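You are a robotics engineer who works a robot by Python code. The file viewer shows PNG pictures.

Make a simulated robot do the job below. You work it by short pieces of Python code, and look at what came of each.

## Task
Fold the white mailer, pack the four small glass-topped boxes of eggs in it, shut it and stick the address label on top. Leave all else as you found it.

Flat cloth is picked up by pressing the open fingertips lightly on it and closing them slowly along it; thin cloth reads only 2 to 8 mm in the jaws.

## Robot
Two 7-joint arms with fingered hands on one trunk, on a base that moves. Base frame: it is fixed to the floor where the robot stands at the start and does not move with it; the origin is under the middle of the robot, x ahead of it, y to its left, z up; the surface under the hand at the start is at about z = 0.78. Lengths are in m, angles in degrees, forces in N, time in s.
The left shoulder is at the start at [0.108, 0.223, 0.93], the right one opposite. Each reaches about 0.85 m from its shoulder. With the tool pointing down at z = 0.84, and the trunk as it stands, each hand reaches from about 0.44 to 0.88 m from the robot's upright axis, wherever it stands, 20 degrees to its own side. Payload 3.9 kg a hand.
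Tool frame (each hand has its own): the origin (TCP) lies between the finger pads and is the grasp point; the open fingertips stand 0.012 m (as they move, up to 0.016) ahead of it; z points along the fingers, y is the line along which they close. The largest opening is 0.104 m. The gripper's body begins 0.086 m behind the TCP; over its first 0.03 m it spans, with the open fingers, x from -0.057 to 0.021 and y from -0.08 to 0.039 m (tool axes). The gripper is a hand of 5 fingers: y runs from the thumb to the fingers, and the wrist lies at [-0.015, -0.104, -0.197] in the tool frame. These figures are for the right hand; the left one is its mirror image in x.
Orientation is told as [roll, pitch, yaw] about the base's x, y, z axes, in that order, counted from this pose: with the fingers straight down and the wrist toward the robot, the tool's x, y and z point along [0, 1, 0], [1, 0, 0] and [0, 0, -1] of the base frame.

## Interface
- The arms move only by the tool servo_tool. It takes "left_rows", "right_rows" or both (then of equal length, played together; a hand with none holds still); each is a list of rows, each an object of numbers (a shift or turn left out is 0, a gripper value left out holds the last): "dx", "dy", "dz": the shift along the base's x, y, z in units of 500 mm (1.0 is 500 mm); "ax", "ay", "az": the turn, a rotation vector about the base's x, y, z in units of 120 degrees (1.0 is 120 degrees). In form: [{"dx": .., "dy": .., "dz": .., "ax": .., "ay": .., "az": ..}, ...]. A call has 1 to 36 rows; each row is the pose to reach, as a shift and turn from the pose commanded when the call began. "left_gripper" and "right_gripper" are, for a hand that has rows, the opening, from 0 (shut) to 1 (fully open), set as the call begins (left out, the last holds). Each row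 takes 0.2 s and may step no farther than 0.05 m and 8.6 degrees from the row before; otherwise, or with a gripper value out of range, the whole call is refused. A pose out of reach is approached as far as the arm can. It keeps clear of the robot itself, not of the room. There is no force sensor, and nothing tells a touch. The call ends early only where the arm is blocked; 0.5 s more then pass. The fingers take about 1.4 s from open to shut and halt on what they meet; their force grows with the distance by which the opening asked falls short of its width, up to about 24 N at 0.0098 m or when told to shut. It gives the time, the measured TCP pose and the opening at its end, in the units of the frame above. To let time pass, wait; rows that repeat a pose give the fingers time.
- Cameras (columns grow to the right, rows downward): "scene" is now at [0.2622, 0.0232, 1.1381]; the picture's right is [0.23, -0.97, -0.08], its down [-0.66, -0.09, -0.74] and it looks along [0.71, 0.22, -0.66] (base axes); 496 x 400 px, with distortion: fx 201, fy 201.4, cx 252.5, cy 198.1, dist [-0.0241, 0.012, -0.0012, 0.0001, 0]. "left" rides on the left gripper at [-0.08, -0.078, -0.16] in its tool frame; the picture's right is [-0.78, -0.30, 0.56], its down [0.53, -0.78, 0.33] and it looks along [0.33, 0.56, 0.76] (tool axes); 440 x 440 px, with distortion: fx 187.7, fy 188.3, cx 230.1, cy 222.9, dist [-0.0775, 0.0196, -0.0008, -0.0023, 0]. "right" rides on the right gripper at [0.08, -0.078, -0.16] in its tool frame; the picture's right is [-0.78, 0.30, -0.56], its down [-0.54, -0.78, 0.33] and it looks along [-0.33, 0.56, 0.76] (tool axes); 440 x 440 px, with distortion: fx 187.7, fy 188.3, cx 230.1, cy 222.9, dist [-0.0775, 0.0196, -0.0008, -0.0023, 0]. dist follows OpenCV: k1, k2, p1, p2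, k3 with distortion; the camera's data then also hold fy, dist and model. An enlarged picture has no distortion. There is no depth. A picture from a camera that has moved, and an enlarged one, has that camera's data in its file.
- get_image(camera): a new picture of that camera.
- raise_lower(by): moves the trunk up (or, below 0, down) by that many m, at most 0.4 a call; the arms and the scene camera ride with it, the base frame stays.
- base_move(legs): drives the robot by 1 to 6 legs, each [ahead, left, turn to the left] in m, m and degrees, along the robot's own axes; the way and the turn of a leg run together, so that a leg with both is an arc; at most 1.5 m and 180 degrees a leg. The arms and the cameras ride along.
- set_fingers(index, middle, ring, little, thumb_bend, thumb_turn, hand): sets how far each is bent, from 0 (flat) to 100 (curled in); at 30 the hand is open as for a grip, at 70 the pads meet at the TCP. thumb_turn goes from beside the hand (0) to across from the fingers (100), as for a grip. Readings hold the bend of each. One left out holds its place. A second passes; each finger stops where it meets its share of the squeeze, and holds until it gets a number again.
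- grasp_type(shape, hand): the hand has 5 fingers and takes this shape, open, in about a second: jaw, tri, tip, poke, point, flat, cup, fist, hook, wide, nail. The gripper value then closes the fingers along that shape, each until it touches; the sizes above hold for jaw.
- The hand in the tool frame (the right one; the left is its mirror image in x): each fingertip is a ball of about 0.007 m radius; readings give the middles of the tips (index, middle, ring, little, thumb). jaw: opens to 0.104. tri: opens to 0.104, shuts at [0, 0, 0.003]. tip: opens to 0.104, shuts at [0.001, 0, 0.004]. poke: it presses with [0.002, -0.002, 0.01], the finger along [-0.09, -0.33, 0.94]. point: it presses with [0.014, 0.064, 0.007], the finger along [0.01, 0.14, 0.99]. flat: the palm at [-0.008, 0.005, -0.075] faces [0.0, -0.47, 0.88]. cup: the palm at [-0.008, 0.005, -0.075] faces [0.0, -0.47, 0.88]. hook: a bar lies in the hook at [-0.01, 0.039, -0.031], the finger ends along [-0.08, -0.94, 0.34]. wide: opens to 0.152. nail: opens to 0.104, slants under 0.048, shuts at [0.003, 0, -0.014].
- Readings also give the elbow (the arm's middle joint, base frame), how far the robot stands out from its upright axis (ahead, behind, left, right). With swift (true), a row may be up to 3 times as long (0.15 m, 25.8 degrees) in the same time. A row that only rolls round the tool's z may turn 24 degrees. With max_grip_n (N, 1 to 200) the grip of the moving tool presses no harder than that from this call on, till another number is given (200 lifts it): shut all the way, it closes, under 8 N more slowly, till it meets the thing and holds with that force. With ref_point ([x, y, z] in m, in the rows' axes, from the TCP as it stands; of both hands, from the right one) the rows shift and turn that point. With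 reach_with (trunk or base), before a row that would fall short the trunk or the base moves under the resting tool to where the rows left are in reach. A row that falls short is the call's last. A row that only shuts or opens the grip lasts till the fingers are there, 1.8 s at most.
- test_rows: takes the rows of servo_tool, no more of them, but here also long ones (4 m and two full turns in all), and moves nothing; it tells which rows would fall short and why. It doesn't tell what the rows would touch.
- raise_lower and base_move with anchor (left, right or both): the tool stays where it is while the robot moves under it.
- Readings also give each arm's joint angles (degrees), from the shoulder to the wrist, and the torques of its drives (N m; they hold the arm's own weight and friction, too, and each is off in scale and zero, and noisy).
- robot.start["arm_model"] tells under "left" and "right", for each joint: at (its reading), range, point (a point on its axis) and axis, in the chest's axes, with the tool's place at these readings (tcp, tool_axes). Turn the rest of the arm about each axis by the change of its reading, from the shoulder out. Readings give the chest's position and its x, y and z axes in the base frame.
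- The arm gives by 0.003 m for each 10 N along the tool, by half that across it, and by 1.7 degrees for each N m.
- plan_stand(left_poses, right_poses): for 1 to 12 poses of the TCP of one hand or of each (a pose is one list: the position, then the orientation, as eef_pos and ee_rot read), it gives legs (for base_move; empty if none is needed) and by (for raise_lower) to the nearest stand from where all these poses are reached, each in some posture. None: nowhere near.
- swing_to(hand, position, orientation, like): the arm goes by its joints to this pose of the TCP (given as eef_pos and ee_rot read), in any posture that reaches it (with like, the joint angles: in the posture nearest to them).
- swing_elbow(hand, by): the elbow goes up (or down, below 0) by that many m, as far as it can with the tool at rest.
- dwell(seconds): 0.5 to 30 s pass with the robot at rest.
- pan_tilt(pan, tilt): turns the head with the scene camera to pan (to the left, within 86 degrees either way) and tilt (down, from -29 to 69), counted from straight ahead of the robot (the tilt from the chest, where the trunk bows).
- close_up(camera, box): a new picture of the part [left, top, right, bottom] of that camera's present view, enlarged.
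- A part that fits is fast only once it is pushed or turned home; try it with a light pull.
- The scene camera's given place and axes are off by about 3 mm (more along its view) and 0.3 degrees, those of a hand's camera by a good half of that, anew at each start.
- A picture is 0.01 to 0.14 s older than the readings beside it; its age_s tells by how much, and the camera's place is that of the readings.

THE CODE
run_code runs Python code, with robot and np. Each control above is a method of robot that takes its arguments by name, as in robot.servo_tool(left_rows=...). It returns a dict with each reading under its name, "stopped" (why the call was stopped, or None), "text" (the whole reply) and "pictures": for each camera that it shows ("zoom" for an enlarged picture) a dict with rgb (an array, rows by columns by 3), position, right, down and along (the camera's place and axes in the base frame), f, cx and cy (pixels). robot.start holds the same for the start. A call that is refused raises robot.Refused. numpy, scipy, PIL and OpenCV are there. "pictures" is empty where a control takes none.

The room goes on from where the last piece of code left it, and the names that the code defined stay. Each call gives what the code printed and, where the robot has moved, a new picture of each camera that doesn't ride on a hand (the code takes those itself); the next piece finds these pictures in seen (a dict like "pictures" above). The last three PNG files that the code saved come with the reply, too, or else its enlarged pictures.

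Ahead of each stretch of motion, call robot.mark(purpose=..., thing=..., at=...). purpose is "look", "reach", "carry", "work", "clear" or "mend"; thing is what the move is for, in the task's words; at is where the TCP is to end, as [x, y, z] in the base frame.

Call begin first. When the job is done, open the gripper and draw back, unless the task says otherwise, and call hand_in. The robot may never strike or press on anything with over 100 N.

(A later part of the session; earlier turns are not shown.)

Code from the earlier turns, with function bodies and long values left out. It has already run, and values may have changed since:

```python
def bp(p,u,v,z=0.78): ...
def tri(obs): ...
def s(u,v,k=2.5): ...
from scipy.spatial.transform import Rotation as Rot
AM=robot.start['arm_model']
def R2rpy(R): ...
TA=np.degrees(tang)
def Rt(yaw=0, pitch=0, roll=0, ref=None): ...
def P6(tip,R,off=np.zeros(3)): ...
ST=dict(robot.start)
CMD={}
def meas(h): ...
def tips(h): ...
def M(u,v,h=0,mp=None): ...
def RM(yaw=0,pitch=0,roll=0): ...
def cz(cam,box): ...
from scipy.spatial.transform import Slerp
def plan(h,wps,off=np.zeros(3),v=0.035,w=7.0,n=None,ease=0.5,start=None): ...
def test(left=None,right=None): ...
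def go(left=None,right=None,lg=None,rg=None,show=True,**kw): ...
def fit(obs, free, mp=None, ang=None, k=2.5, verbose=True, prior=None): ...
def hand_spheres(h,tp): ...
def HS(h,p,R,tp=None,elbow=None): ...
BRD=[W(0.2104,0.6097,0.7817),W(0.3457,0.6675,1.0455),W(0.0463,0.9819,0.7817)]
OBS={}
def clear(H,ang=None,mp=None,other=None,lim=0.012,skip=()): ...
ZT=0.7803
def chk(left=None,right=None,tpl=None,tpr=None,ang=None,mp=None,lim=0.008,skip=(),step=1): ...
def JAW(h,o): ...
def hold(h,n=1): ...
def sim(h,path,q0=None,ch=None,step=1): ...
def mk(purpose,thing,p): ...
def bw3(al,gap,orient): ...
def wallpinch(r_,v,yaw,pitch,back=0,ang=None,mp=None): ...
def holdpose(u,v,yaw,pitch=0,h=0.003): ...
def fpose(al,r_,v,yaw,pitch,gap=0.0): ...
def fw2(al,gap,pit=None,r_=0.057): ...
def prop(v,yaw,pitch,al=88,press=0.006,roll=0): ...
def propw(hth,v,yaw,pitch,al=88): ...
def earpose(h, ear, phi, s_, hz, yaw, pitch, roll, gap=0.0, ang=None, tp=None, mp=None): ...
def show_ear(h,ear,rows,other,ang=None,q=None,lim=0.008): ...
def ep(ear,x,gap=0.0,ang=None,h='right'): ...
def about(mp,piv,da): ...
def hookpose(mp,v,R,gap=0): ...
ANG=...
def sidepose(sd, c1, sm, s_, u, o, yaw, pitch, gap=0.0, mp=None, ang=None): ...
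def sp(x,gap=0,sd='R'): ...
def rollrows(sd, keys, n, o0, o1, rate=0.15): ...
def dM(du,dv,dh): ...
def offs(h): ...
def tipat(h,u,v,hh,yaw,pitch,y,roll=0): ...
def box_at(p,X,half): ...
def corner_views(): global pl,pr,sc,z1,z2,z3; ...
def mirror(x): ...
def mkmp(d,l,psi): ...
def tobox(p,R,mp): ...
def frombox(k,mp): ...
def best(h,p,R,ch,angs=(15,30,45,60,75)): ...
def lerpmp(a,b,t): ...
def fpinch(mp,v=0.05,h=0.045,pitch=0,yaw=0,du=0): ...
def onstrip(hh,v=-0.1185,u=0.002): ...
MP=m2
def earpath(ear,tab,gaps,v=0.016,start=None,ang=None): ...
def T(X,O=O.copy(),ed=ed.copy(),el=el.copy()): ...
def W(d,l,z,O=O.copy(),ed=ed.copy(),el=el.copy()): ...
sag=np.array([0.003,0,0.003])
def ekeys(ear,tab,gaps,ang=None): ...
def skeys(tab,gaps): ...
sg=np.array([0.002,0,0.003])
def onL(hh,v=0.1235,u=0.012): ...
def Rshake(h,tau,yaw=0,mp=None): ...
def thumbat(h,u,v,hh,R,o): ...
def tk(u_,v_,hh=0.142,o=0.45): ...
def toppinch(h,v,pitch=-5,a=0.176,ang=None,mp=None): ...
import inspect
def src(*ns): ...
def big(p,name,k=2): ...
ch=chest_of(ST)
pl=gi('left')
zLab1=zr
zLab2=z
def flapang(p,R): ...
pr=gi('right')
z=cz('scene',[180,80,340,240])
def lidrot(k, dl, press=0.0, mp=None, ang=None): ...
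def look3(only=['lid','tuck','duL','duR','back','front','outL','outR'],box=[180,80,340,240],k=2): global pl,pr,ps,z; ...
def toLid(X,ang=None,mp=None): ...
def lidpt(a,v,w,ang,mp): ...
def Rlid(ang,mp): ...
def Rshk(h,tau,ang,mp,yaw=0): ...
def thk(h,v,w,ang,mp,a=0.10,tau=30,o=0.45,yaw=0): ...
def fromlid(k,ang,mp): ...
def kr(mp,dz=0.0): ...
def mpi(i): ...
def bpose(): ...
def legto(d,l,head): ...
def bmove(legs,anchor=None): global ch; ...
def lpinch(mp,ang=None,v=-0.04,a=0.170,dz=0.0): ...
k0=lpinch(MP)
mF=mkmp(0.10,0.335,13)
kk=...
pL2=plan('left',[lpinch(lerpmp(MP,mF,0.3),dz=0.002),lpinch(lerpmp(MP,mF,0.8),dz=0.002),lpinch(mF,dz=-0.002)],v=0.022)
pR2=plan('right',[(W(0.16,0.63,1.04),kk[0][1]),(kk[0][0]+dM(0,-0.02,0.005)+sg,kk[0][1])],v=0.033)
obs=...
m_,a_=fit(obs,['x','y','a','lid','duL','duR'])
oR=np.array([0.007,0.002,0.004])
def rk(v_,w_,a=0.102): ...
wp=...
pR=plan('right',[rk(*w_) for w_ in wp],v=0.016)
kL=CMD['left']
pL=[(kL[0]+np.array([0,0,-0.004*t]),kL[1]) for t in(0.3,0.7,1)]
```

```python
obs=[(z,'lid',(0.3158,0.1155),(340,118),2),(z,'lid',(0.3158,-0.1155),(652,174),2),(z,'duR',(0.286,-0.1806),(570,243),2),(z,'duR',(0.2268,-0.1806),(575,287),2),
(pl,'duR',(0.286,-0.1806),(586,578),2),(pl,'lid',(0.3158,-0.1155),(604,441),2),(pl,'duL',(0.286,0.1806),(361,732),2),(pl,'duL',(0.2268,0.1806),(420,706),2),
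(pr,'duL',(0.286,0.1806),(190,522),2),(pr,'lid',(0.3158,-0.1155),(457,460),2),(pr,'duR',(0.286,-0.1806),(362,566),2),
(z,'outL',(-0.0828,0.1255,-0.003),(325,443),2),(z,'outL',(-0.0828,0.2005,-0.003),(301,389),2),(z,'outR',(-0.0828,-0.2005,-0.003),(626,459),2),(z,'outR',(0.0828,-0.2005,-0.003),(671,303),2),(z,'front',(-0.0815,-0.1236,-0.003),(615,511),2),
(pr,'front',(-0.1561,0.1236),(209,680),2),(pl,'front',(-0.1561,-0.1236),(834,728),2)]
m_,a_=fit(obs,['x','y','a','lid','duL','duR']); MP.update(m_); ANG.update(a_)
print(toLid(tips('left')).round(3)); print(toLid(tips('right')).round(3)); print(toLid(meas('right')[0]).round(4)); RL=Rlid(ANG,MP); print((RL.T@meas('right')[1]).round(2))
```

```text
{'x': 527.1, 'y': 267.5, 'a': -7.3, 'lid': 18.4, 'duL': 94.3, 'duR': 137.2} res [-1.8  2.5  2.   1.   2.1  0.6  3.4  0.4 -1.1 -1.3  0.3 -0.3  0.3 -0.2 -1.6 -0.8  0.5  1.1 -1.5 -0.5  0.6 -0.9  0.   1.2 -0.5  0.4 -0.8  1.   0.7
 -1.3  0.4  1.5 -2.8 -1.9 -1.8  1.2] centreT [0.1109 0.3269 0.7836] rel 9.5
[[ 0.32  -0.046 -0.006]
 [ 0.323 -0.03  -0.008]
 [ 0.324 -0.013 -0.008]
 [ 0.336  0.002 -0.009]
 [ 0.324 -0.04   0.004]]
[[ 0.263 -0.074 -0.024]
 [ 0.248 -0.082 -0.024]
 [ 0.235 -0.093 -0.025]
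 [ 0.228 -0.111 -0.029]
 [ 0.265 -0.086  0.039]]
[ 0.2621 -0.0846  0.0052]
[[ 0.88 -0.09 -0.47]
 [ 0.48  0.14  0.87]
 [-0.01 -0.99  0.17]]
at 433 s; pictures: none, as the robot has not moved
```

```python
kR=CMD['right']
pR=[(kR[0]+RL@np.array([0,0.002*t,-0.003*t]),kR[1]) for t in (0.3,0.7,1,1,1,1,1,1)]
mk('work','right dust flap of the mailer',pR[-1][0])
r=go(None,pR,rg=0.0,max_grip_n=16)
print(toLid(tips('right')).round(3),ST['right_bend']); ANG['duR']=168
look3(box=[140,100,320,280])
```

```text
left T [0.1617 0.3597 1.0213] err mm [-3.2  2.  -1.4] deg [-0.1  0.7  0.3] w 0.0001 elb [-0.2   0.16  1.15] q [ 84  38 -77 103  48 -71  56]
right T [0.1824 0.3986 0.9607] err mm [-3.9  0.4 -2.9] deg [-0.5  0.3  0.4] w 0.0088 elb [0.01 0.88 1.02] q [ 56  26 -67  88  39 -22  83]
t 435.5 
[[ 0.264 -0.078 -0.004]
 [ 0.251 -0.085 -0.005]
 [ 0.237 -0.096 -0.003]
 [ 0.23  -0.113 -0.006]
 [ 0.263 -0.083  0.015]] [71.0, 72.0, 71.0, 72.0, 59.0, 100.0]
at 435 s; pictures: scene, a.png, b.png, c.png
```

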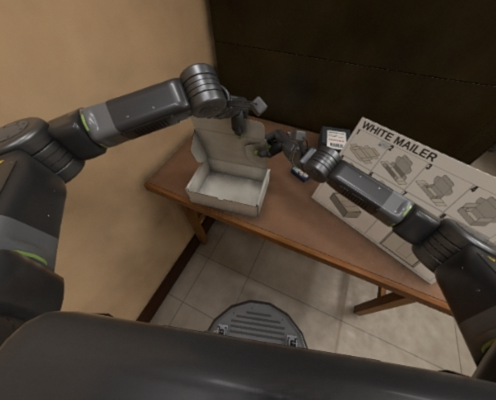

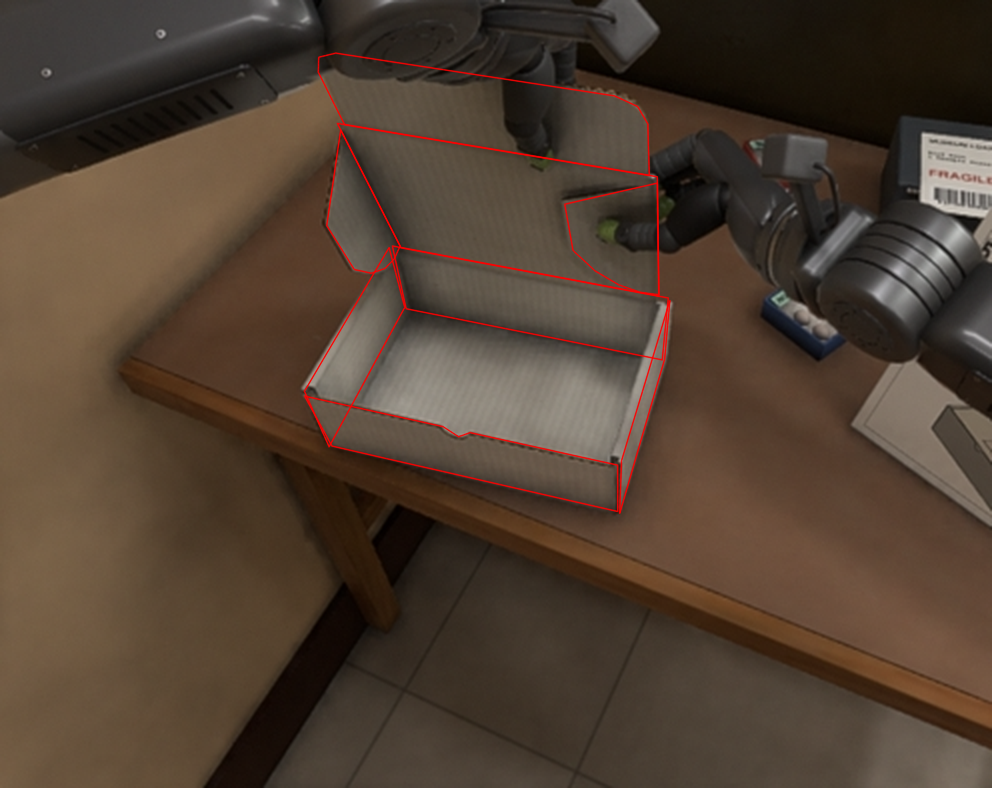

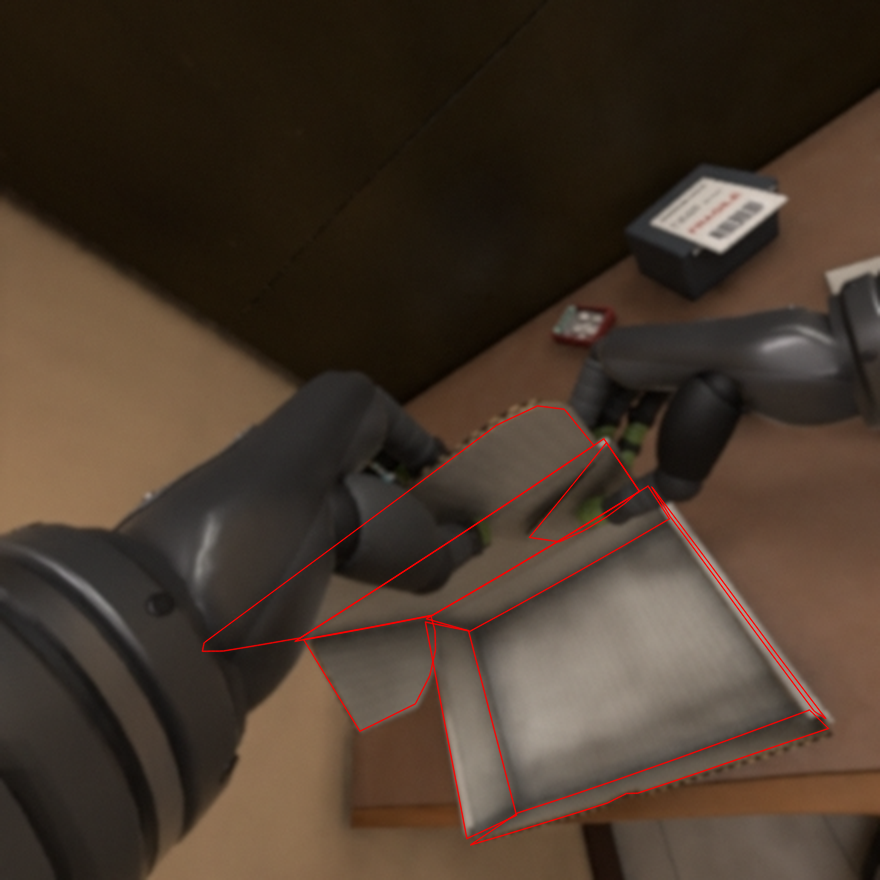

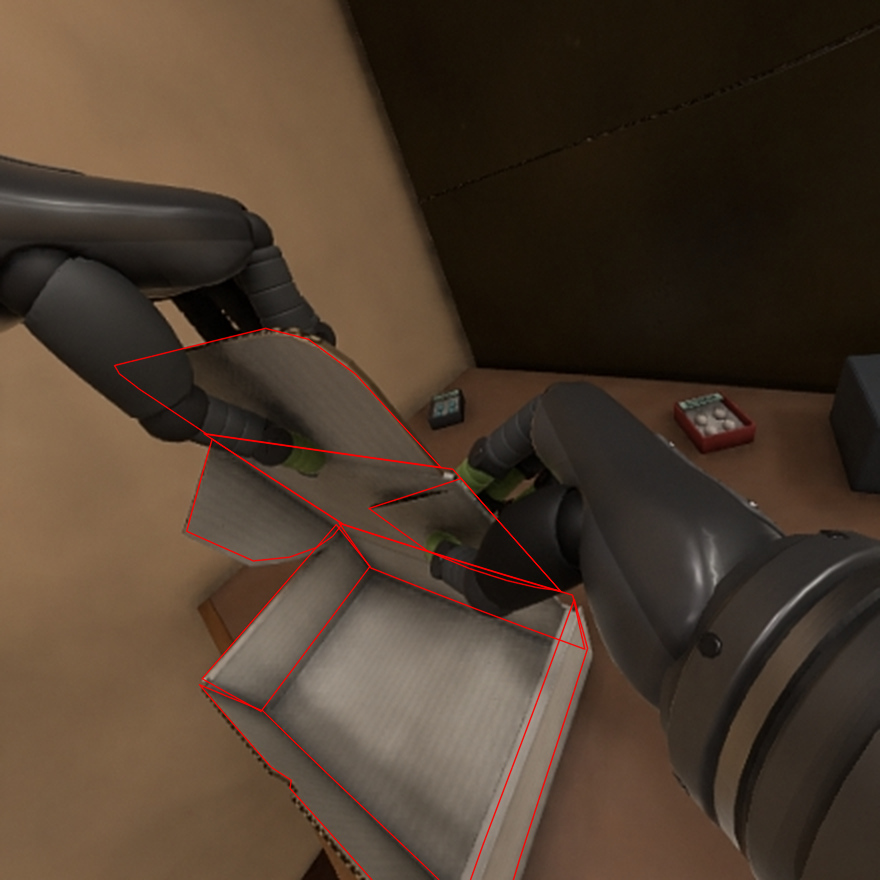

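```python
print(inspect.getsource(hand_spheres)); print(OBS.keys(), BRD.round(3), T(BRD).round(3))
def chest_h(d,l,head,z):
    t=(1.1824-z)/(1.1824-0.9434); x=-0.019+0.091*t; bow=2.1+18.2*t
    Rz=Rot.from_euler('z',TA+head,degrees=True).as_matrix()
    return W(d,l,0)+Rz@np.array([x,0,z]),Rz@Rot.from_euler('y',bow,degrees=True).as_matrix()
for h in('left','right'): print(np.array(AM[h]['point']).round(3))
print(T(ch[0]+ch[1]@np.array(AM['left']['point'][1])),T(ch[0]+ch[1]@np.array(AM['right']['point'][1])))
def P6(p,R): return [float(x) for x in p]+[float(x) for x in R2rpy(R)]
red=OBS['red'][0]; blk=OBS['black'][0]; blu=OBS['blue'][0]
print(robot.plan_stand(right_poses=[P6(red,Rt(38,-5)),P6(blu,Rt(-26,0)),P6(M(0,0,0.013),RM(0,0))])['text'][:600])
print(robot.plan_stand(left_poses=[P6(blk,Rt(30,-5)),P6(W(0.11,0.45,0.8),Rt(10,0))])['text'][:600])
```

```text
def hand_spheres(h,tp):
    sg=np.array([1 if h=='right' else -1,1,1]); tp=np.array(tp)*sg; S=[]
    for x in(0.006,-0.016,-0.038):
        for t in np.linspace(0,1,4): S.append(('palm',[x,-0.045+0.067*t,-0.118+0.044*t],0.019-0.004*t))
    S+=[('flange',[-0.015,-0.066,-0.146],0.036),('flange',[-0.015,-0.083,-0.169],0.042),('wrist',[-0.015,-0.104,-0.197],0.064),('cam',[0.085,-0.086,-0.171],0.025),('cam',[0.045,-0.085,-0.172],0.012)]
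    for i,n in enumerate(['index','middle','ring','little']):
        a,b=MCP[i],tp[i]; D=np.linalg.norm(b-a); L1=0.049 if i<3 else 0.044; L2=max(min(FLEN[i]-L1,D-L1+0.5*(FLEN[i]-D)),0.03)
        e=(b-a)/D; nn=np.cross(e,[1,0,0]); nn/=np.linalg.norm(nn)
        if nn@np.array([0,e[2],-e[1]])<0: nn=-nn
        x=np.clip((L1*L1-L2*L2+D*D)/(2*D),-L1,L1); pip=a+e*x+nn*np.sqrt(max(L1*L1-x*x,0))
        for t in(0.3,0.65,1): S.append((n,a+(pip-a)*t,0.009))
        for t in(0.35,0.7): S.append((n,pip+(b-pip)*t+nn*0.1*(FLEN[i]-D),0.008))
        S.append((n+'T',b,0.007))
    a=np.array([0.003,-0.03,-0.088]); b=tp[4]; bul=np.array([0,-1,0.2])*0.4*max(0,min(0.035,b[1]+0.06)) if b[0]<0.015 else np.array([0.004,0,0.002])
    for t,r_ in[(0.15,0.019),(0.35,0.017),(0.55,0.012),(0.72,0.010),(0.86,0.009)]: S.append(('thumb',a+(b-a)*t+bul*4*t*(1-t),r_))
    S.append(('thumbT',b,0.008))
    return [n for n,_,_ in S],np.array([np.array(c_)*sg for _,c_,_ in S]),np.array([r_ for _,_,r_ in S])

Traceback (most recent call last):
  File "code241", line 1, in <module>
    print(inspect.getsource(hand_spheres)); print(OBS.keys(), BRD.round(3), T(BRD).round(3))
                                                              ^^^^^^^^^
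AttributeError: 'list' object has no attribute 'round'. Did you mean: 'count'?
at 435 s; pictures: none, as the robot has not moved
```

```python
print(T(np.array(BRD)).round(3))
def chest_h(d,l,head,z):
    t=(1.1824-z)/(1.1824-0.9434); x=-0.019+0.091*t; bow=2.1+18.2*t
    Rz=Rot.from_euler('z',TA+head,degrees=True).as_matrix()
    return W(d,l,0)+Rz@np.array([x,0,z]),Rz@Rot.from_euler('y',bow,degrees=True).as_matrix()
print(np.array(AM['left']['point']).round(3))
print(T(ch[0]+ch[1]@np.array(AM['left']['point'][1])),T(ch[0]+ch[1]@np.array(AM['right']['point'][1])))
def P6(p,R): return [float(x) for x in p]+[float(x) for x in R2rpy(R)]
red=OBS['red'][0]; blk=OBS['black'][0]; blu=OBS['blue'][0]
print(robot.plan_stand(right_poses=[P6(red,Rt(38,-5)),P6(blu,Rt(-26,0)),P6(M(0,0,0.013),RM(0,0))])['text'][:600])
print(robot.plan_stand(left_poses=[P6(blk,Rt(30,-5)),P6(W(0.11,0.45,0.8),Rt(10,0))])['text'][:600])
```

```text
[[0.21  0.61  0.782]
 [0.346 0.668 1.046]
 [0.046 0.982 0.782]]
[[0.038 0.153 0.   ]
 [0.038 0.222 0.   ]
 [0.075 0.306 0.035]
 [0.164 0.494 0.134]
 [0.165 0.437 0.215]
 [0.152 0.289 0.356]
 [0.198 0.289 0.327]]
[-0.398   0.4134  1.1826] [-0.2691  0.8404  1.182 ]
legs: [[0.225, 0.075, 0.0]]
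by: -0.1
legs: [[0.225, 0.075, 0.0], [0.0, 0.0, -15.0]]
by: -0.1
at 435 s; pictures: scene
```

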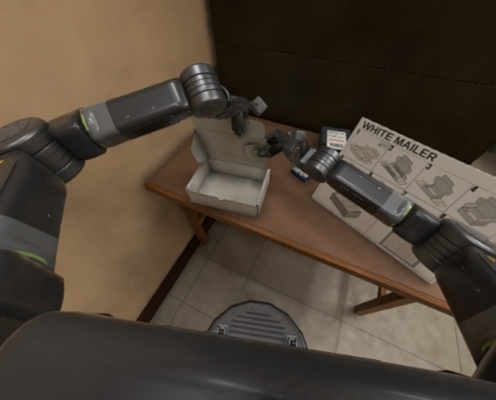

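```python
Ap=dict(ANG,lid=15,duL=94,duR=94,tuck=0)
def armS(h,p,R,o,pts,cst):
    n,X,r_=HS(h,p,R,JAW(h,o),pts[3]); sh=cst[0]+cst[1]@np.array(AM[h]['point'][1])
    for t in np.linspace(0,0.85,5): n=n+['upper']; X=np.r_[X,[sh+(pts[3]-sh)*t]]; r_=np.r_[r_,0.07]
    return n,X,r_
def evalp(h,p,R,o,cst,mp,angs=(30,50,70),ign=(),lim=0.035,ang=None):
    b=best(h,p,R,cst,angs=angs); out={}
    for a,v in b.items():
        c_=clear(armS(h,p,R,o,v[3],cst),ang or Ap,mp,lim=lim)
        c_={k:x for k,x in c_.items() if not k.startswith(('table','floor')+tuple(ign))}
        out[a]=(int(v[0][3]),)+(tuple(min(c_.items(),key=lambda kv:kv[1])) if c_ else ())
    return out
import time; t0_=time.time()
for st in [(-0.22,0.56,10,1.08),(-0.22,0.52,15,1.05),(-0.20,0.56,0,1.05)]:
    cst=chest_h(*st); print(st)
    for mpp in [(0.11,0.43,45),(0.11,0.44,58),(0.111,0.327,9.5)]:
        mp=mkmp(*mpp); print('  mailer',mpp)
        print('    red',evalp('right',red,Rt(32,-5),0.85,cst,mp,ign=('red',)),' place',evalp('right',M(0,0,0.013,mp),Rt(0,0,ref=mp['a']),0.8,cst,mp,ign=('front','back','in','out','st','fe','be')))
        if mpp[2]>20: print('    blk',evalp('left',blk,Rt(26,-5),0.85,cst,mp,ign=('black','wall:little','wall:ring')),' place',evalp('left',M(0,0.04,0.013,mp),Rt(-12,0,ref=mp['a']),0.8,cst,mp,ign=('front','back','in','out','st','fe','be')))
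print(time.time()-t0_)
```

```text
(-0.22, 0.56, 10, 1.08)
  mailer (0.11, 0.43, 45)
    red {30: (44, 'board:arm', -29), 50: (44, 'board:arm', -32), 70: (44, 'board:arm', -34)}  place {30: (126, 'board:arm', 25), 50: (126, 'board:arm', -14), 70: (126, 'board:arm', -20)}
    blk {30: (48, 'wall:palm', 13), 50: (48, 'wall:palm', 13), 70: (48, 'wall:palm', 13)}  place {30: (143, 'duL:palm', 21), 50: (143, 'duL:palm', 21), 70: (143, 'duL:palm', 21)}
  mailer (0.11, 0.44, 58)
    red {30: (44, 'board:arm', -29), 50: (44, 'board:arm', -32), 70: (44, 'board:arm', -34)}  place {30: (127, 'board:arm', 17), 50: (127, 'board:arm', -22), 70: (127, 'board:arm', -29)}
    blk {30: (48, 'wall:palm', 13), 50: (48, 'wall:palm', 13), 70: (48, 'wall:palm', 13)}  place {30: (138, 'duL:palm', 21), 50: (138, 'duL:palm', 21), 70: (138, 'duL:palm', 21)}
  mailer (0.111, 0.327, 9.5)
    red {30: (44, 'board:arm', -29), 50: (44, 'board:arm', -32), 70: (44, 'board:arm', -34)}  place {30: (98, 'duR:arm', 25), 50: (98, 'duR:arm', 25), 70: (98, 'duR:arm', 13)}
(-0.22, 0.52, 15, 1.05)
  mailer (0.11, 0.43, 45)
    red {30: (67, 'board:arm', -49), 50: (67, 'board:arm', -56), 70: (67, 'board:arm', -55)}  place {30: (140, 'board:arm', 6), 50: (140, 'board:arm', -42), 70: (140, 'board:arm', -47)}
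    blk {30: (53, 'wall:palm', 13), 50: (53, 'wall:palm', 13), 70: (53, 'wall:palm', 13)}  place {30: (139, 'duL:palm', 21), 50: (139, 'duL:palm', 21), 70: (139, 'duL:palm', 21)}
  mailer (0.11, 0.44, 58)
    red {30: (67, 'board:arm', -49), 50: (67, 'board:arm', -56), 70: (67, 'board:arm', -55)}  place {30: (140, 'board:arm', 4), 50: (140, 'board:arm', -49), 70: (140, 'board:arm', -54)}
    blk {30: (53, 'wall:palm', 13), 50: (53, 'wall:palm', 13), 70: (53, 'wall:palm', 13)}  place {}
  mailer (0.111, 0.327, 9.5)
    red {30: (67, 'board:arm', -49), 50: (67, 'board:arm', -56), 70: (67, 'board:arm', -55)}  place {30: (113, 'duR:arm', -11), 50: (113, 'duR:arm', -11), 70: (113, 'duR:arm', -11)}
(-0.2, 0.56, 0, 1.05)
  mailer (0.11, 0.43, 45)
    red {30: (40, 'board:arm', -31), 50: (40, 'board:arm', -31), 70: (40, 'board:arm', -33)}  place {30: (125, 'board:arm', -5), 50: (125, 'board:arm', -23), 70: (125, 'board:arm', -26)}
    blk {30: (74, 'wall:palm', 13), 50: (74, 'wall:palm', 13), 70: (74, 'wall:palm', 13)}  place {}
  mailer (0.11, 0.44, 58)
    red {30: (40, 'board:arm', -31), 50: (40, 'board:arm', -31), 70: (40, 'board:arm', -33)}  place {30: (126, 'board:arm', 1), 50: (126, 'board:arm', -33), 70: (126, 'board:arm', -36)}
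    blk {30: (74, 'wall:palm', 13), 50: (74, 'wall:palm', 13), 70: (74, 'wall:palm', 13)}  place {}
  mailer (0.111, 0.327, 9.5)
    red {30: (40, 'board:arm', -31), 50: (40, 'board:arm', -31), 70: (40, 'board:arm', -33)}  place {}
25.71093773841858
at 435 s; pictures: none, as the robot has not moved
```

```python
ZT_=0.7803
for roll in(-15,15):
    R=Rt(-26,0,roll); print(roll,T(blu+R@np.array([-0.015,-0.104,-0.197])).round(3))
RB=Rt(-26,0,15) if T(blu+Rt(-26,0,15)@np.array([0,0,-0.2]))[1]>T(blu)[1] else Rt(-26,0,-15)
print('pick',evalp('right',blu+np.array([0,0,0.008]),RB,0.75,ch,MP,ign=('blue',),lim=0.06,angs=(30,50,70,90)))
Rrel=Rt(-26,0,0).T@RB
print('place',evalp('right',M(0,0,0.019),RM(0,0)@Rrel,0.62,ch,MP,lim=0.06,angs=(30,50,70,90)))
kR=CMD['right']; RL=Rlid(ANG,MP)
wps=[(kR[0]+RL@np.array([0,dv,dw]),kR[1]) for dv,dw in [(-0.022,0.006),(-0.048,0.007),(-0.085,0.004),(-0.115,0.0)]]
pR1=hold('right',3)+plan('right',wps,v=0.02)
kpre=(W(0.305,0.548,0.915),RB)
sl=Slerp([0,1],Rot.from_matrix([kR[1],RB]))
pR2=plan('right',[(W(0.235,0.545,0.965),sl(0.35).as_matrix()),(W(0.28,0.55,0.95),sl(0.75).as_matrix()),kpre],start=pR1[-1],v=0.03,w=7)
kL=CMD['left']
pL=hold('left',len(pR1))
pL2=hold('left',2)+plan('left',[(kL[0]-kL[1][:,2]*0.08,kL[1]),(W(0.16,0.345,1.13),kL[1]),(W(0.22,0.32,1.15),Rt(5,-12))],v=0.03)
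print(len(pR1),len(pR2),len(pL2))
chk(pL2,pR2,JAW('left',0.45),JAW('right',0.7),ang=dict(ANG,duR=94),lim=0.03,skip=('tuck',)); sim('right',pR1[-1:]+pR2,step=2); sim('left',pL2,step=3)
test(pL+pL2,pR1+pR2)
```

```text
-15 [0.234 0.466 0.985]
15 [0.189 0.557 0.977]
pick {30: (56, 'board:palm', 22), 50: (56, 'board:palm', 22), 70: (56, 'board:palm', 22), 90: (56, 'board:palm', 22)}
place {30: (64, 'back:middle', 22), 50: (64, 'back:middle', 22), 70: (64, 'back:middle', 22), 90: (64, 'back:middle', 22)}
10 11 10
0 {'L': {'lid:indexT': 27, 'lid:middleT': 28, 'lid:thumb': 26, 'lid:thumbT': 17}}
1 {'L': {'lid:indexT': 27, 'lid:middleT': 28, 'lid:thumb': 26, 'lid:thumbT': 17}}
2 {'L': {'lid:thumbT': 23}}
5 {'R': {'board:little': 26}}
6 {'R': {'board:little': 23}}
7 {'R': {'board:palm': 30, 'board:little': 21}}
8 {'R': {'board:palm': 27, 'board:little': 21}}
9 {'R': {'board:palm': 27, 'board:little': 24}}
10 {'R': {'board:palm': 28, 'board:little': 25}}
end q {'left': array([ 96.,  32., -71.,  82.,  61., -72.,  38.]), 'right': array([ 75.,  18., -76.,  71.,  34., -82., 100.])}
0 [ 65.  45. -81.  94.  52.  -9.  81.] [0.01 0.98 1.08] 
2 [ 63.  45. -73.  98.  44. -24.  89.] [0.   0.98 1.07] 
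4 [ 66.  44. -72. 100.  39. -41.  96.] [0.01 0.98 1.08] 
6 [ 70.  38. -74.  96.  38. -57.  99.] [0.03 0.95 1.09] 
8 [ 74.  31. -76.  88.  38. -70. 101.] [0.04 0.9  1.1 ] 
10 [ 76.  22. -79.  75.  37. -79. 102.] [0.05 0.85 1.11] 
11 [ 77.  19. -80.  71.  37. -80. 102.] [0.05 0.83 1.11] 
min elbow l 0.834
0 [ 84.  38. -77. 102.  48. -71.  56.] [-0.19  0.16  1.15] 
3 [ 88.  38. -75. 103.  52. -74.  55.] [-0.19  0.16  1.17] 
6 [ 94.  37. -72.  98.  60. -78.  48.] [-0.19  0.16  1.2 ] 
9 [ 96.  32. -71.  82.  61. -72.  38.] [-0.17  0.18  1.21] 
min elbow l 0.156
every row is in reach
left fingertips at the last pose, as now bent (base frame): [[0.631, 0.238, 1.143], [0.635, 0.255, 1.145], [0.636, 0.272, 1.146], [0.637, 0.287, 1.159], [0.62, 0.246, 1.142]]
right fingertips at the last pose, as now bent (base frame): [[0.648, 0.001, 0.909], [0.639, -0.01, 0.906], [0.626, -0.022, 0.904], [0.614, -0.035, 0.911], [0.632, 0.011, 0.91]]
at 435 s; pictures: scene
```

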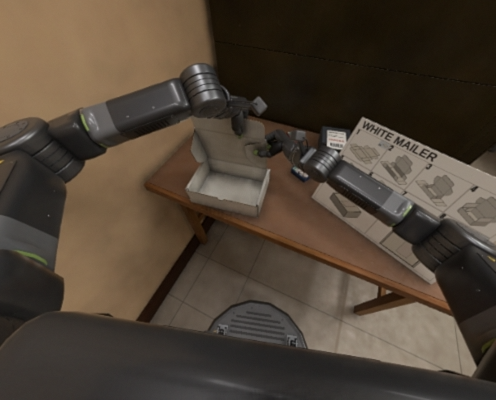

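```python
mk('clear','right dust flap of the mailer',pR1[-1][0])
r=go(None,pR1,rg=0.45,max_grip_n=200)
ANG['duR']=94
look3(box=[140,100,320,280])
```

```text
left T [0.1614 0.3593 1.0236] err mm [-3.4  2.5  0.9] deg [0.  0.7 0.4] w 0.0001 elb [-0.2   0.16  1.15] q [ 84  38 -77 102  48 -71  56]
right T [0.2011 0.5155 0.9586] err mm [-5.1 -2.8 -5. ] deg [-0.3  0.5  0.5] w 0.0457 elb [-0.    0.99  1.07] q [ 63  45 -78  95  58 -10  74]
t 440.1
at 440 s; pictures: scene, a.png, b.png, c.png
```

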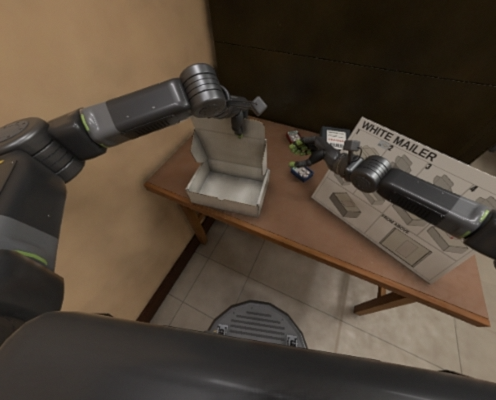

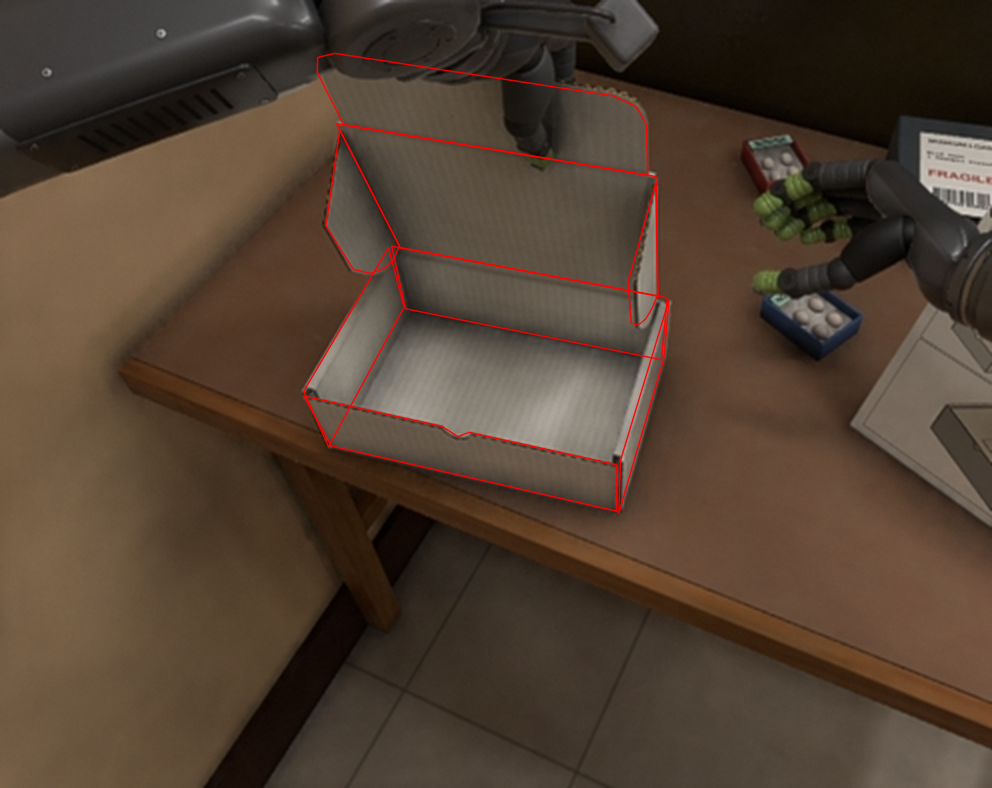

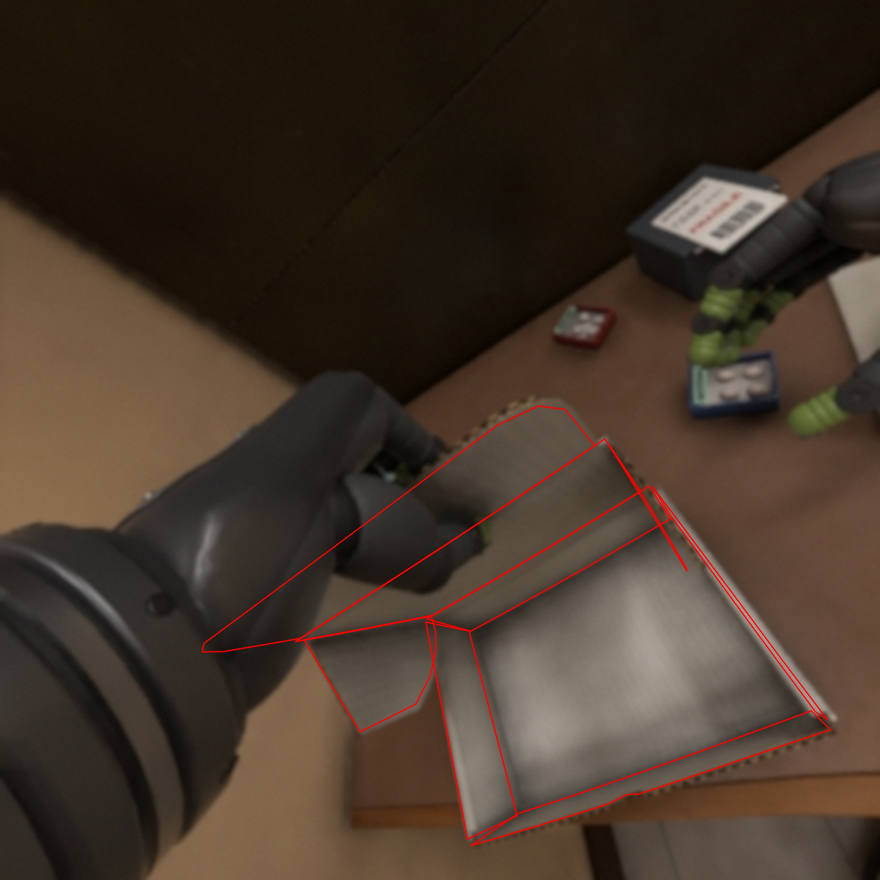

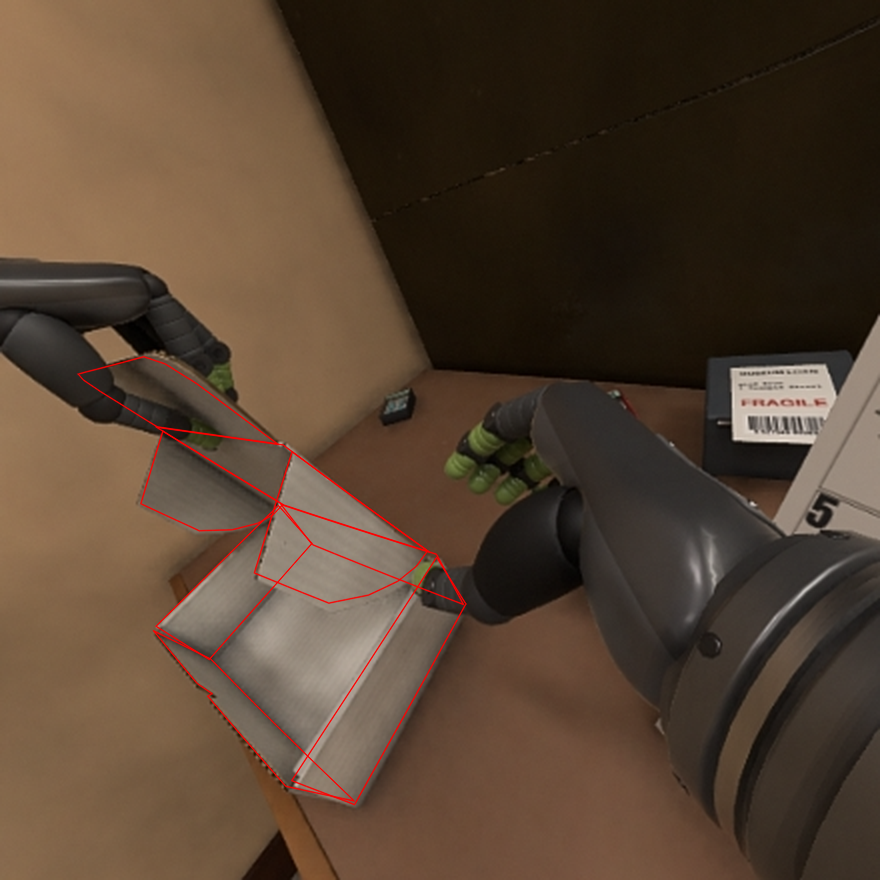

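```python
zLab3=pr; zLab4=pl
RB=Rt(-26,0,11); kpre=(W(0.302,0.543,0.905)+sag,RB); kR=CMD['right']; sl=Slerp([0,1],Rot.from_matrix([kR[1],RB]))
pR2=plan('right',[(W(0.232,0.532,0.968),sl(0.35).as_matrix()),(W(0.275,0.535,0.95),sl(0.75).as_matrix()),kpre],v=0.03,w=7)
chk(pL2,pR2,JAW('left',0.45),JAW('right',0.72),lim=0.03,skip=('tuck','lid'))
mk('reach','blue box of eggs',blu+np.array([0,0,0.008]))
r=go(pL2,pR2,lg=0.45,rg=0.72)
ANG['lid']=15
look3(box=[140,100,320,280]); print(ST['right_fingertips'],ST['left_fingertips'])
```

```text
end q {'left': array([ 96.,  32., -71.,  82.,  61., -72.,  38.]), 'right': array([ 76.,  15., -78.,  65.,  35., -83.,  98.])}
left T [0.2162 0.3187 1.147 ] err mm [-3.3  2.4 -3. ] deg [0.4 0.8 0.2] w 0.0467 elb [-0.17  0.17  1.21] q [ 96  32 -71  83  61 -73  38]
right T [0.3011 0.5446 0.9041] err mm [-4.3 -1.2 -3.9] deg [ 0.3  0.7 -0.3] w 0.0789 elb [0.05 0.82 1.09] q [ 75  16 -76  68  34 -84  97]
t 443.5 
[[0.006, 0.0447, 0.0045], [-0.0113, 0.0451, 0.004], [-0.028, 0.0446, -0.0004], [-0.043, 0.0464, -0.0142], [0.0, -0.0447, 0.0034]] [[-0.0055, 0.0307, 0.004], [0.0111, 0.03, 0.0044], [0.0273, 0.0308, 0.0001], [0.0422, 0.0323, -0.0122], [-0.0004, -0.0318, 0.0033]]
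at 444 s; pictures: scene, a.png, b.png, c.png
```

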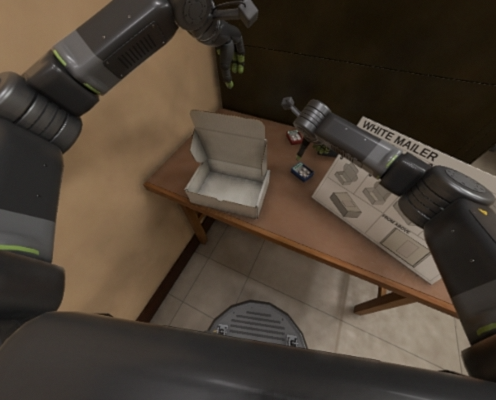

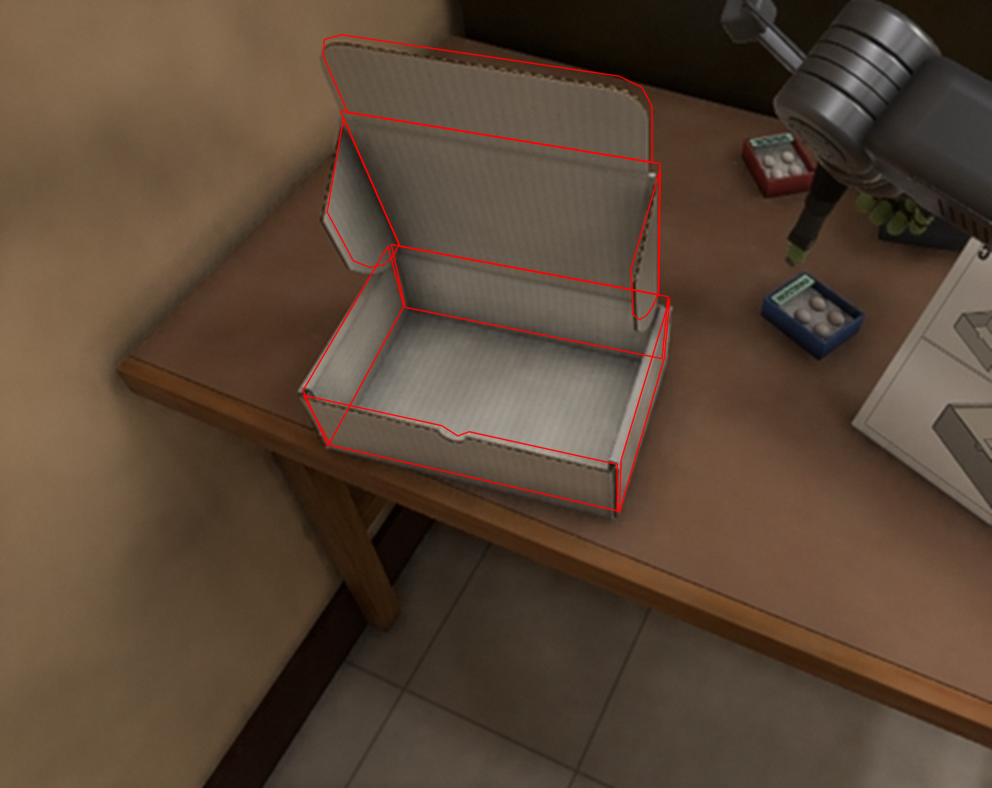

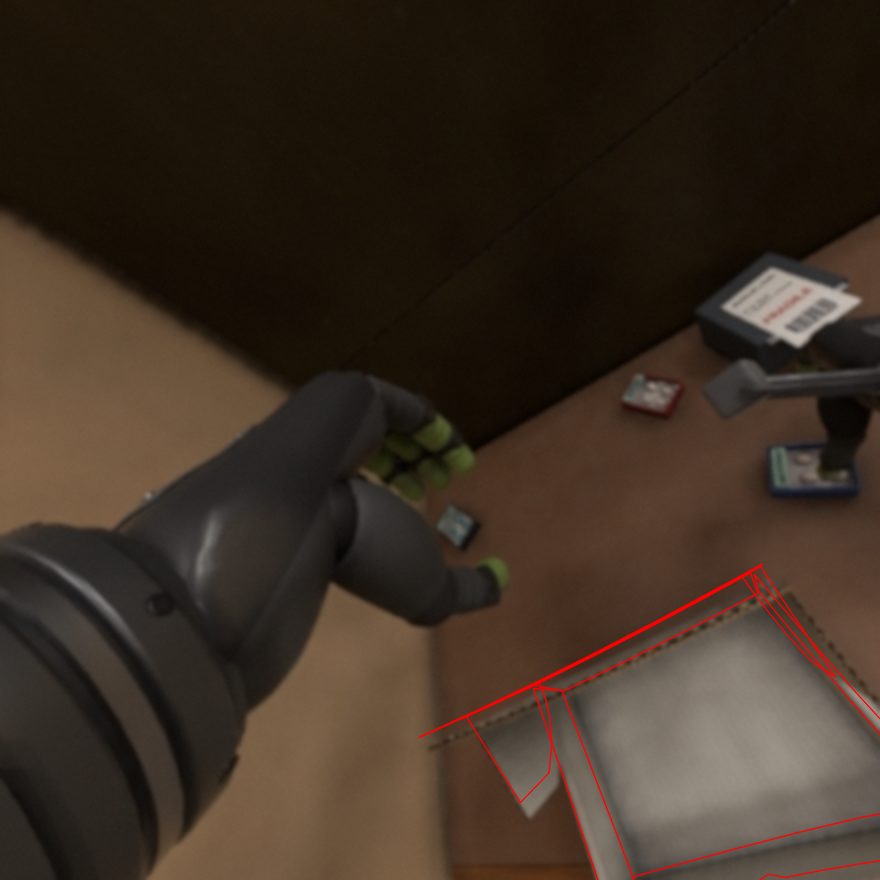

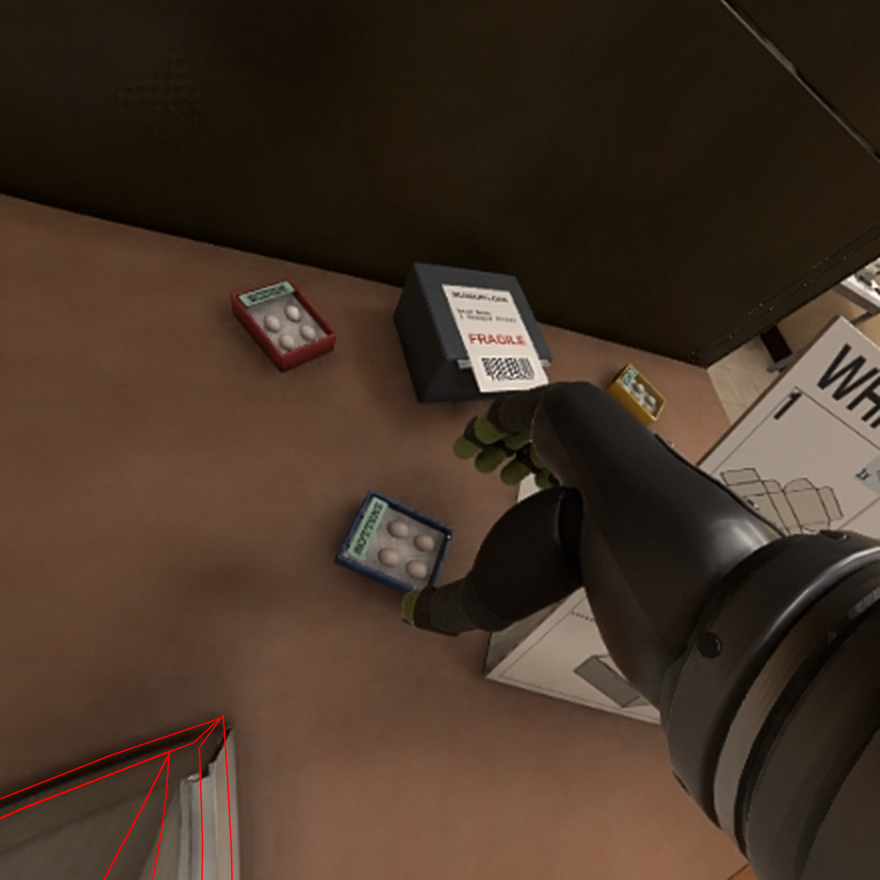

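```python
zY1=cz('right',[290,170,350,230]); zB1=cz('right',[160,235,240,315]); zLab5=cz('right',[190,122,284,216]); zR1=cz('right',[105,128,175,198]); prB=pr
big(zY1,'a.png',2); big(zB1,'b.png',2); big(zLab5,'c.png',2); print(zY1['rgb'].shape)
```

```text
(440, 440, 3)
at 444 s; pictures: a.png, b.png, c.png
```

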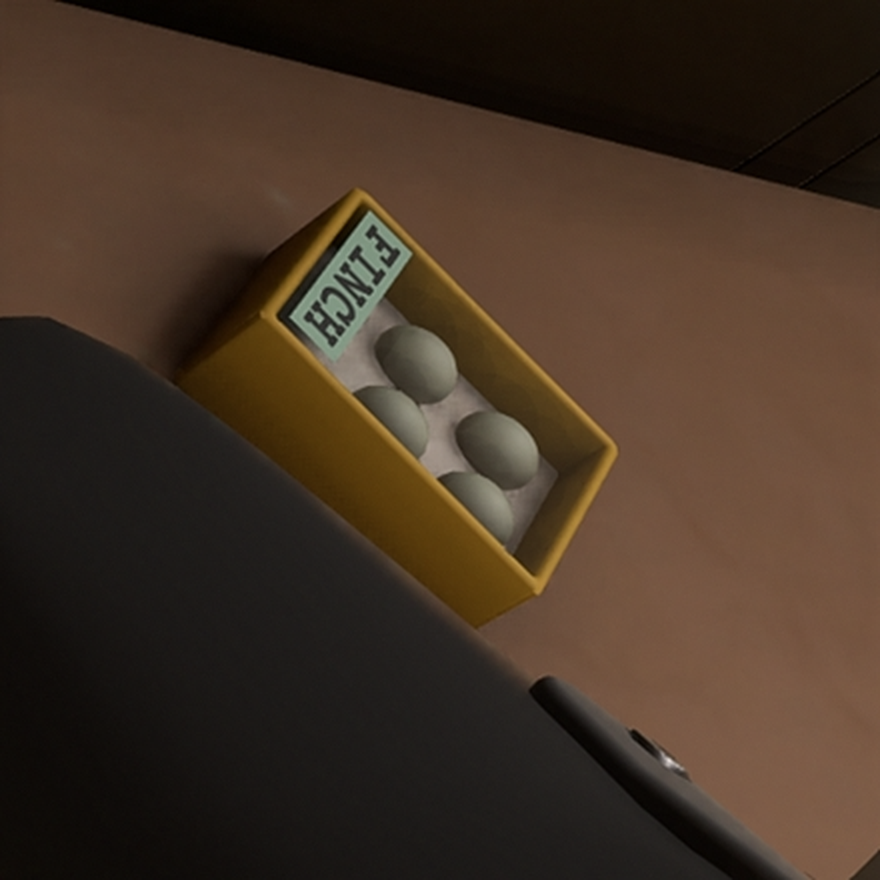

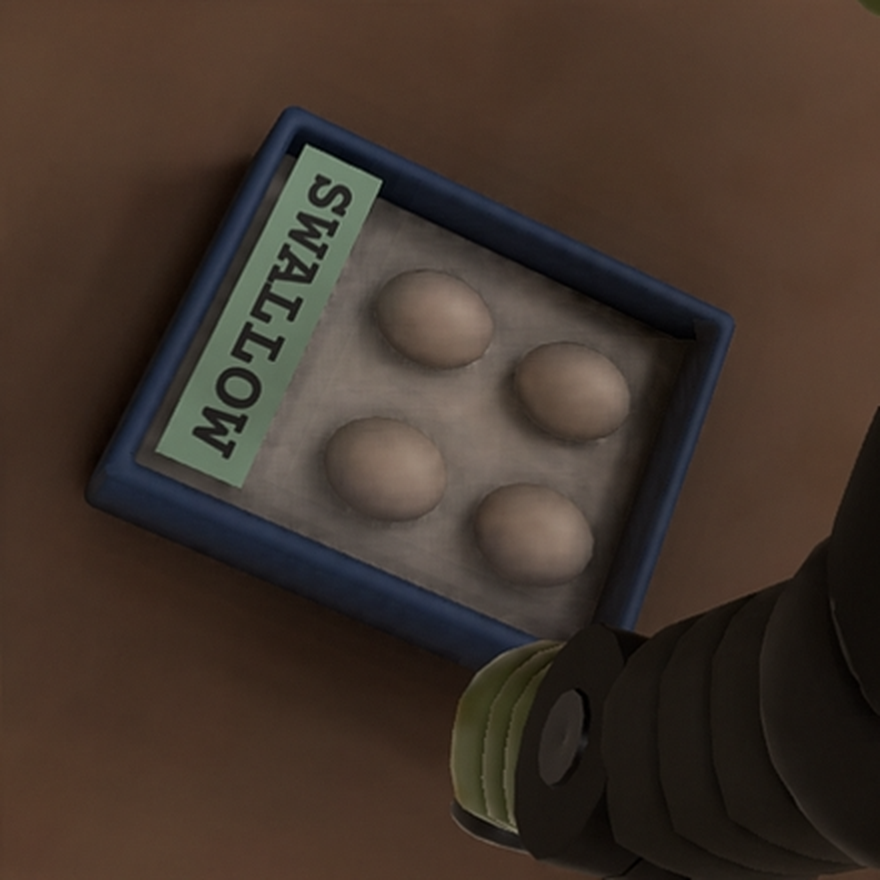

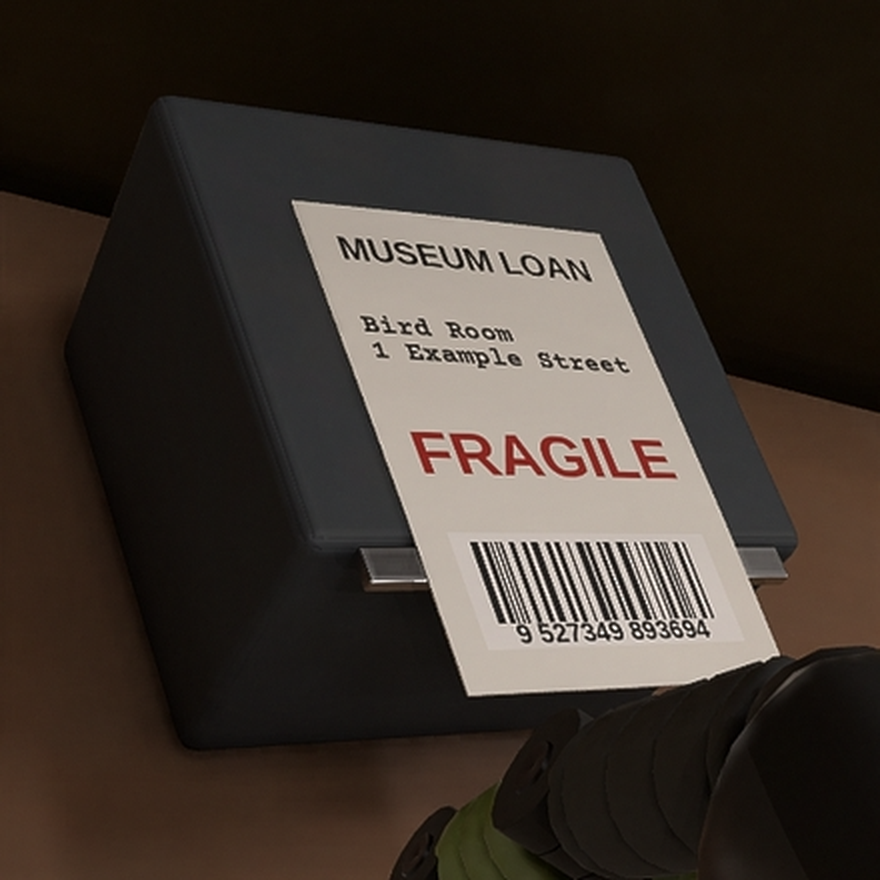

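```python
def toprect(p,pts,zt,k=2):
    X=np.array([bp(p,*s(*q,k),z=zt) for q in pts]); t=T(X); e=np.roll(t,-1,0)-t
    print(t[:,:2].round(4).tolist(),'len',np.linalg.norm(e,axis=1).round(4),'ang',np.degrees(np.arctan2(-e[:,1],e[:,0])).round(1),'centre',t.mean(0).round(4)); return X
XY=toprect(zY1,[(358,187),(620,449),(540,596),(262,315)],ZT+0.022)
XB=toprect(zB1,[(288,103),(738,314),(630,668),(104,468)],ZT+0.022)
print(T(bp(zY1,*s(178,381,2),z=ZT)),T(bp(zY1,*s(476,628,2),z=ZT)),T(bp(zB1,*s(84,498,2),z=ZT)), 'old blue',T(blu))
LAB=[]
for a,b,c_,d_ in [((292,201),(638,379),(865,163),(731,367)),((601,233),(691,545),None,(831,364)),((469,696),(510,484),(867,239),(732,443)),((783,664),(568,684),None,None)]:
    ob=[(zLab5,*s(*a,2)),(zLab1,*s(*b,2))]
    if c_: ob.append((zLab2,*s(*c_,2)))
    if d_: ob.append((zLab3,*s(*d_,2)))
    X,e=tri(ob); LAB.append(X); print(T(X).round(4),e)
LAB=np.array(LAB)
for a,b in [((158,96),(537,398)),((628,156),(0,0)),((313,547),(535,400))][:0]: pass
zt=LAB[:,2].mean()
print('printer top',[T(bp(zLab5,*s(*q,2),z=zt-0.001)).round(3) for q in [(160,96),(628,156),(800,548),(312,548)]])
print('printer foot',[T(bp(zLab5,*s(*q,2),z=ZT)).round(3) for q in [(64,355),(187,750)]], 'bar',[T(bp(zLab5,*s(*q,2),z=zt-0.001)).round(3) for q in [(358,548),(370,580),(788,574)]])
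print('table far right corner',T(bp(prB,*s(707,367,2),z=ZT)))
```

```text
[[0.5425, 0.8857], [0.4884, 0.9356], [0.4505, 0.8944], [0.5049, 0.8449]] len [0.0736 0.056  0.0735 0.0554] ang [-137.3  132.6   42.3  -47.3] centre [0.4966 0.8902 0.8023]
[[0.3504, 0.5251], [0.3187, 0.5918], [0.2707, 0.5701], [0.3007, 0.5009]] len [0.0738 0.0527 0.0754 0.0552] ang [-115.4  155.7   66.6  -25.9] centre [0.3101 0.547  0.8023]
[0.5042 0.8448 0.7803] [0.4564 0.9056 0.7803] [0.3004 0.501  0.7803] old blue [0.3113 0.5442 0.7909]
[0.5257 0.5802 0.8594] [0.0005, 0.0021, 0.0028, 0.0012]
[0.5489 0.658  0.8546] [0.0014, 0.0017, 0.0008]
[0.4172 0.604  0.8543] [0.0011, 0.0031, 0.003, 0.0011]
[0.4377 0.6802 0.8543] [0.0009, 0.0009]
printer top [array([0.55 , 0.556, 0.855]), array([0.575, 0.671, 0.855]), array([0.468, 0.691, 0.855]), array([0.444, 0.578, 0.855])]
printer foot [array([0.551, 0.556, 0.78 ]), array([0.447, 0.579, 0.78 ])] bar [array([0.446, 0.587, 0.855]), array([0.44 , 0.588, 0.855]), array([0.46 , 0.686, 0.855])]
table far right corner [0.6039 1.138  0.7803]
at 444 s; pictures: none, as the robot has not moved
```

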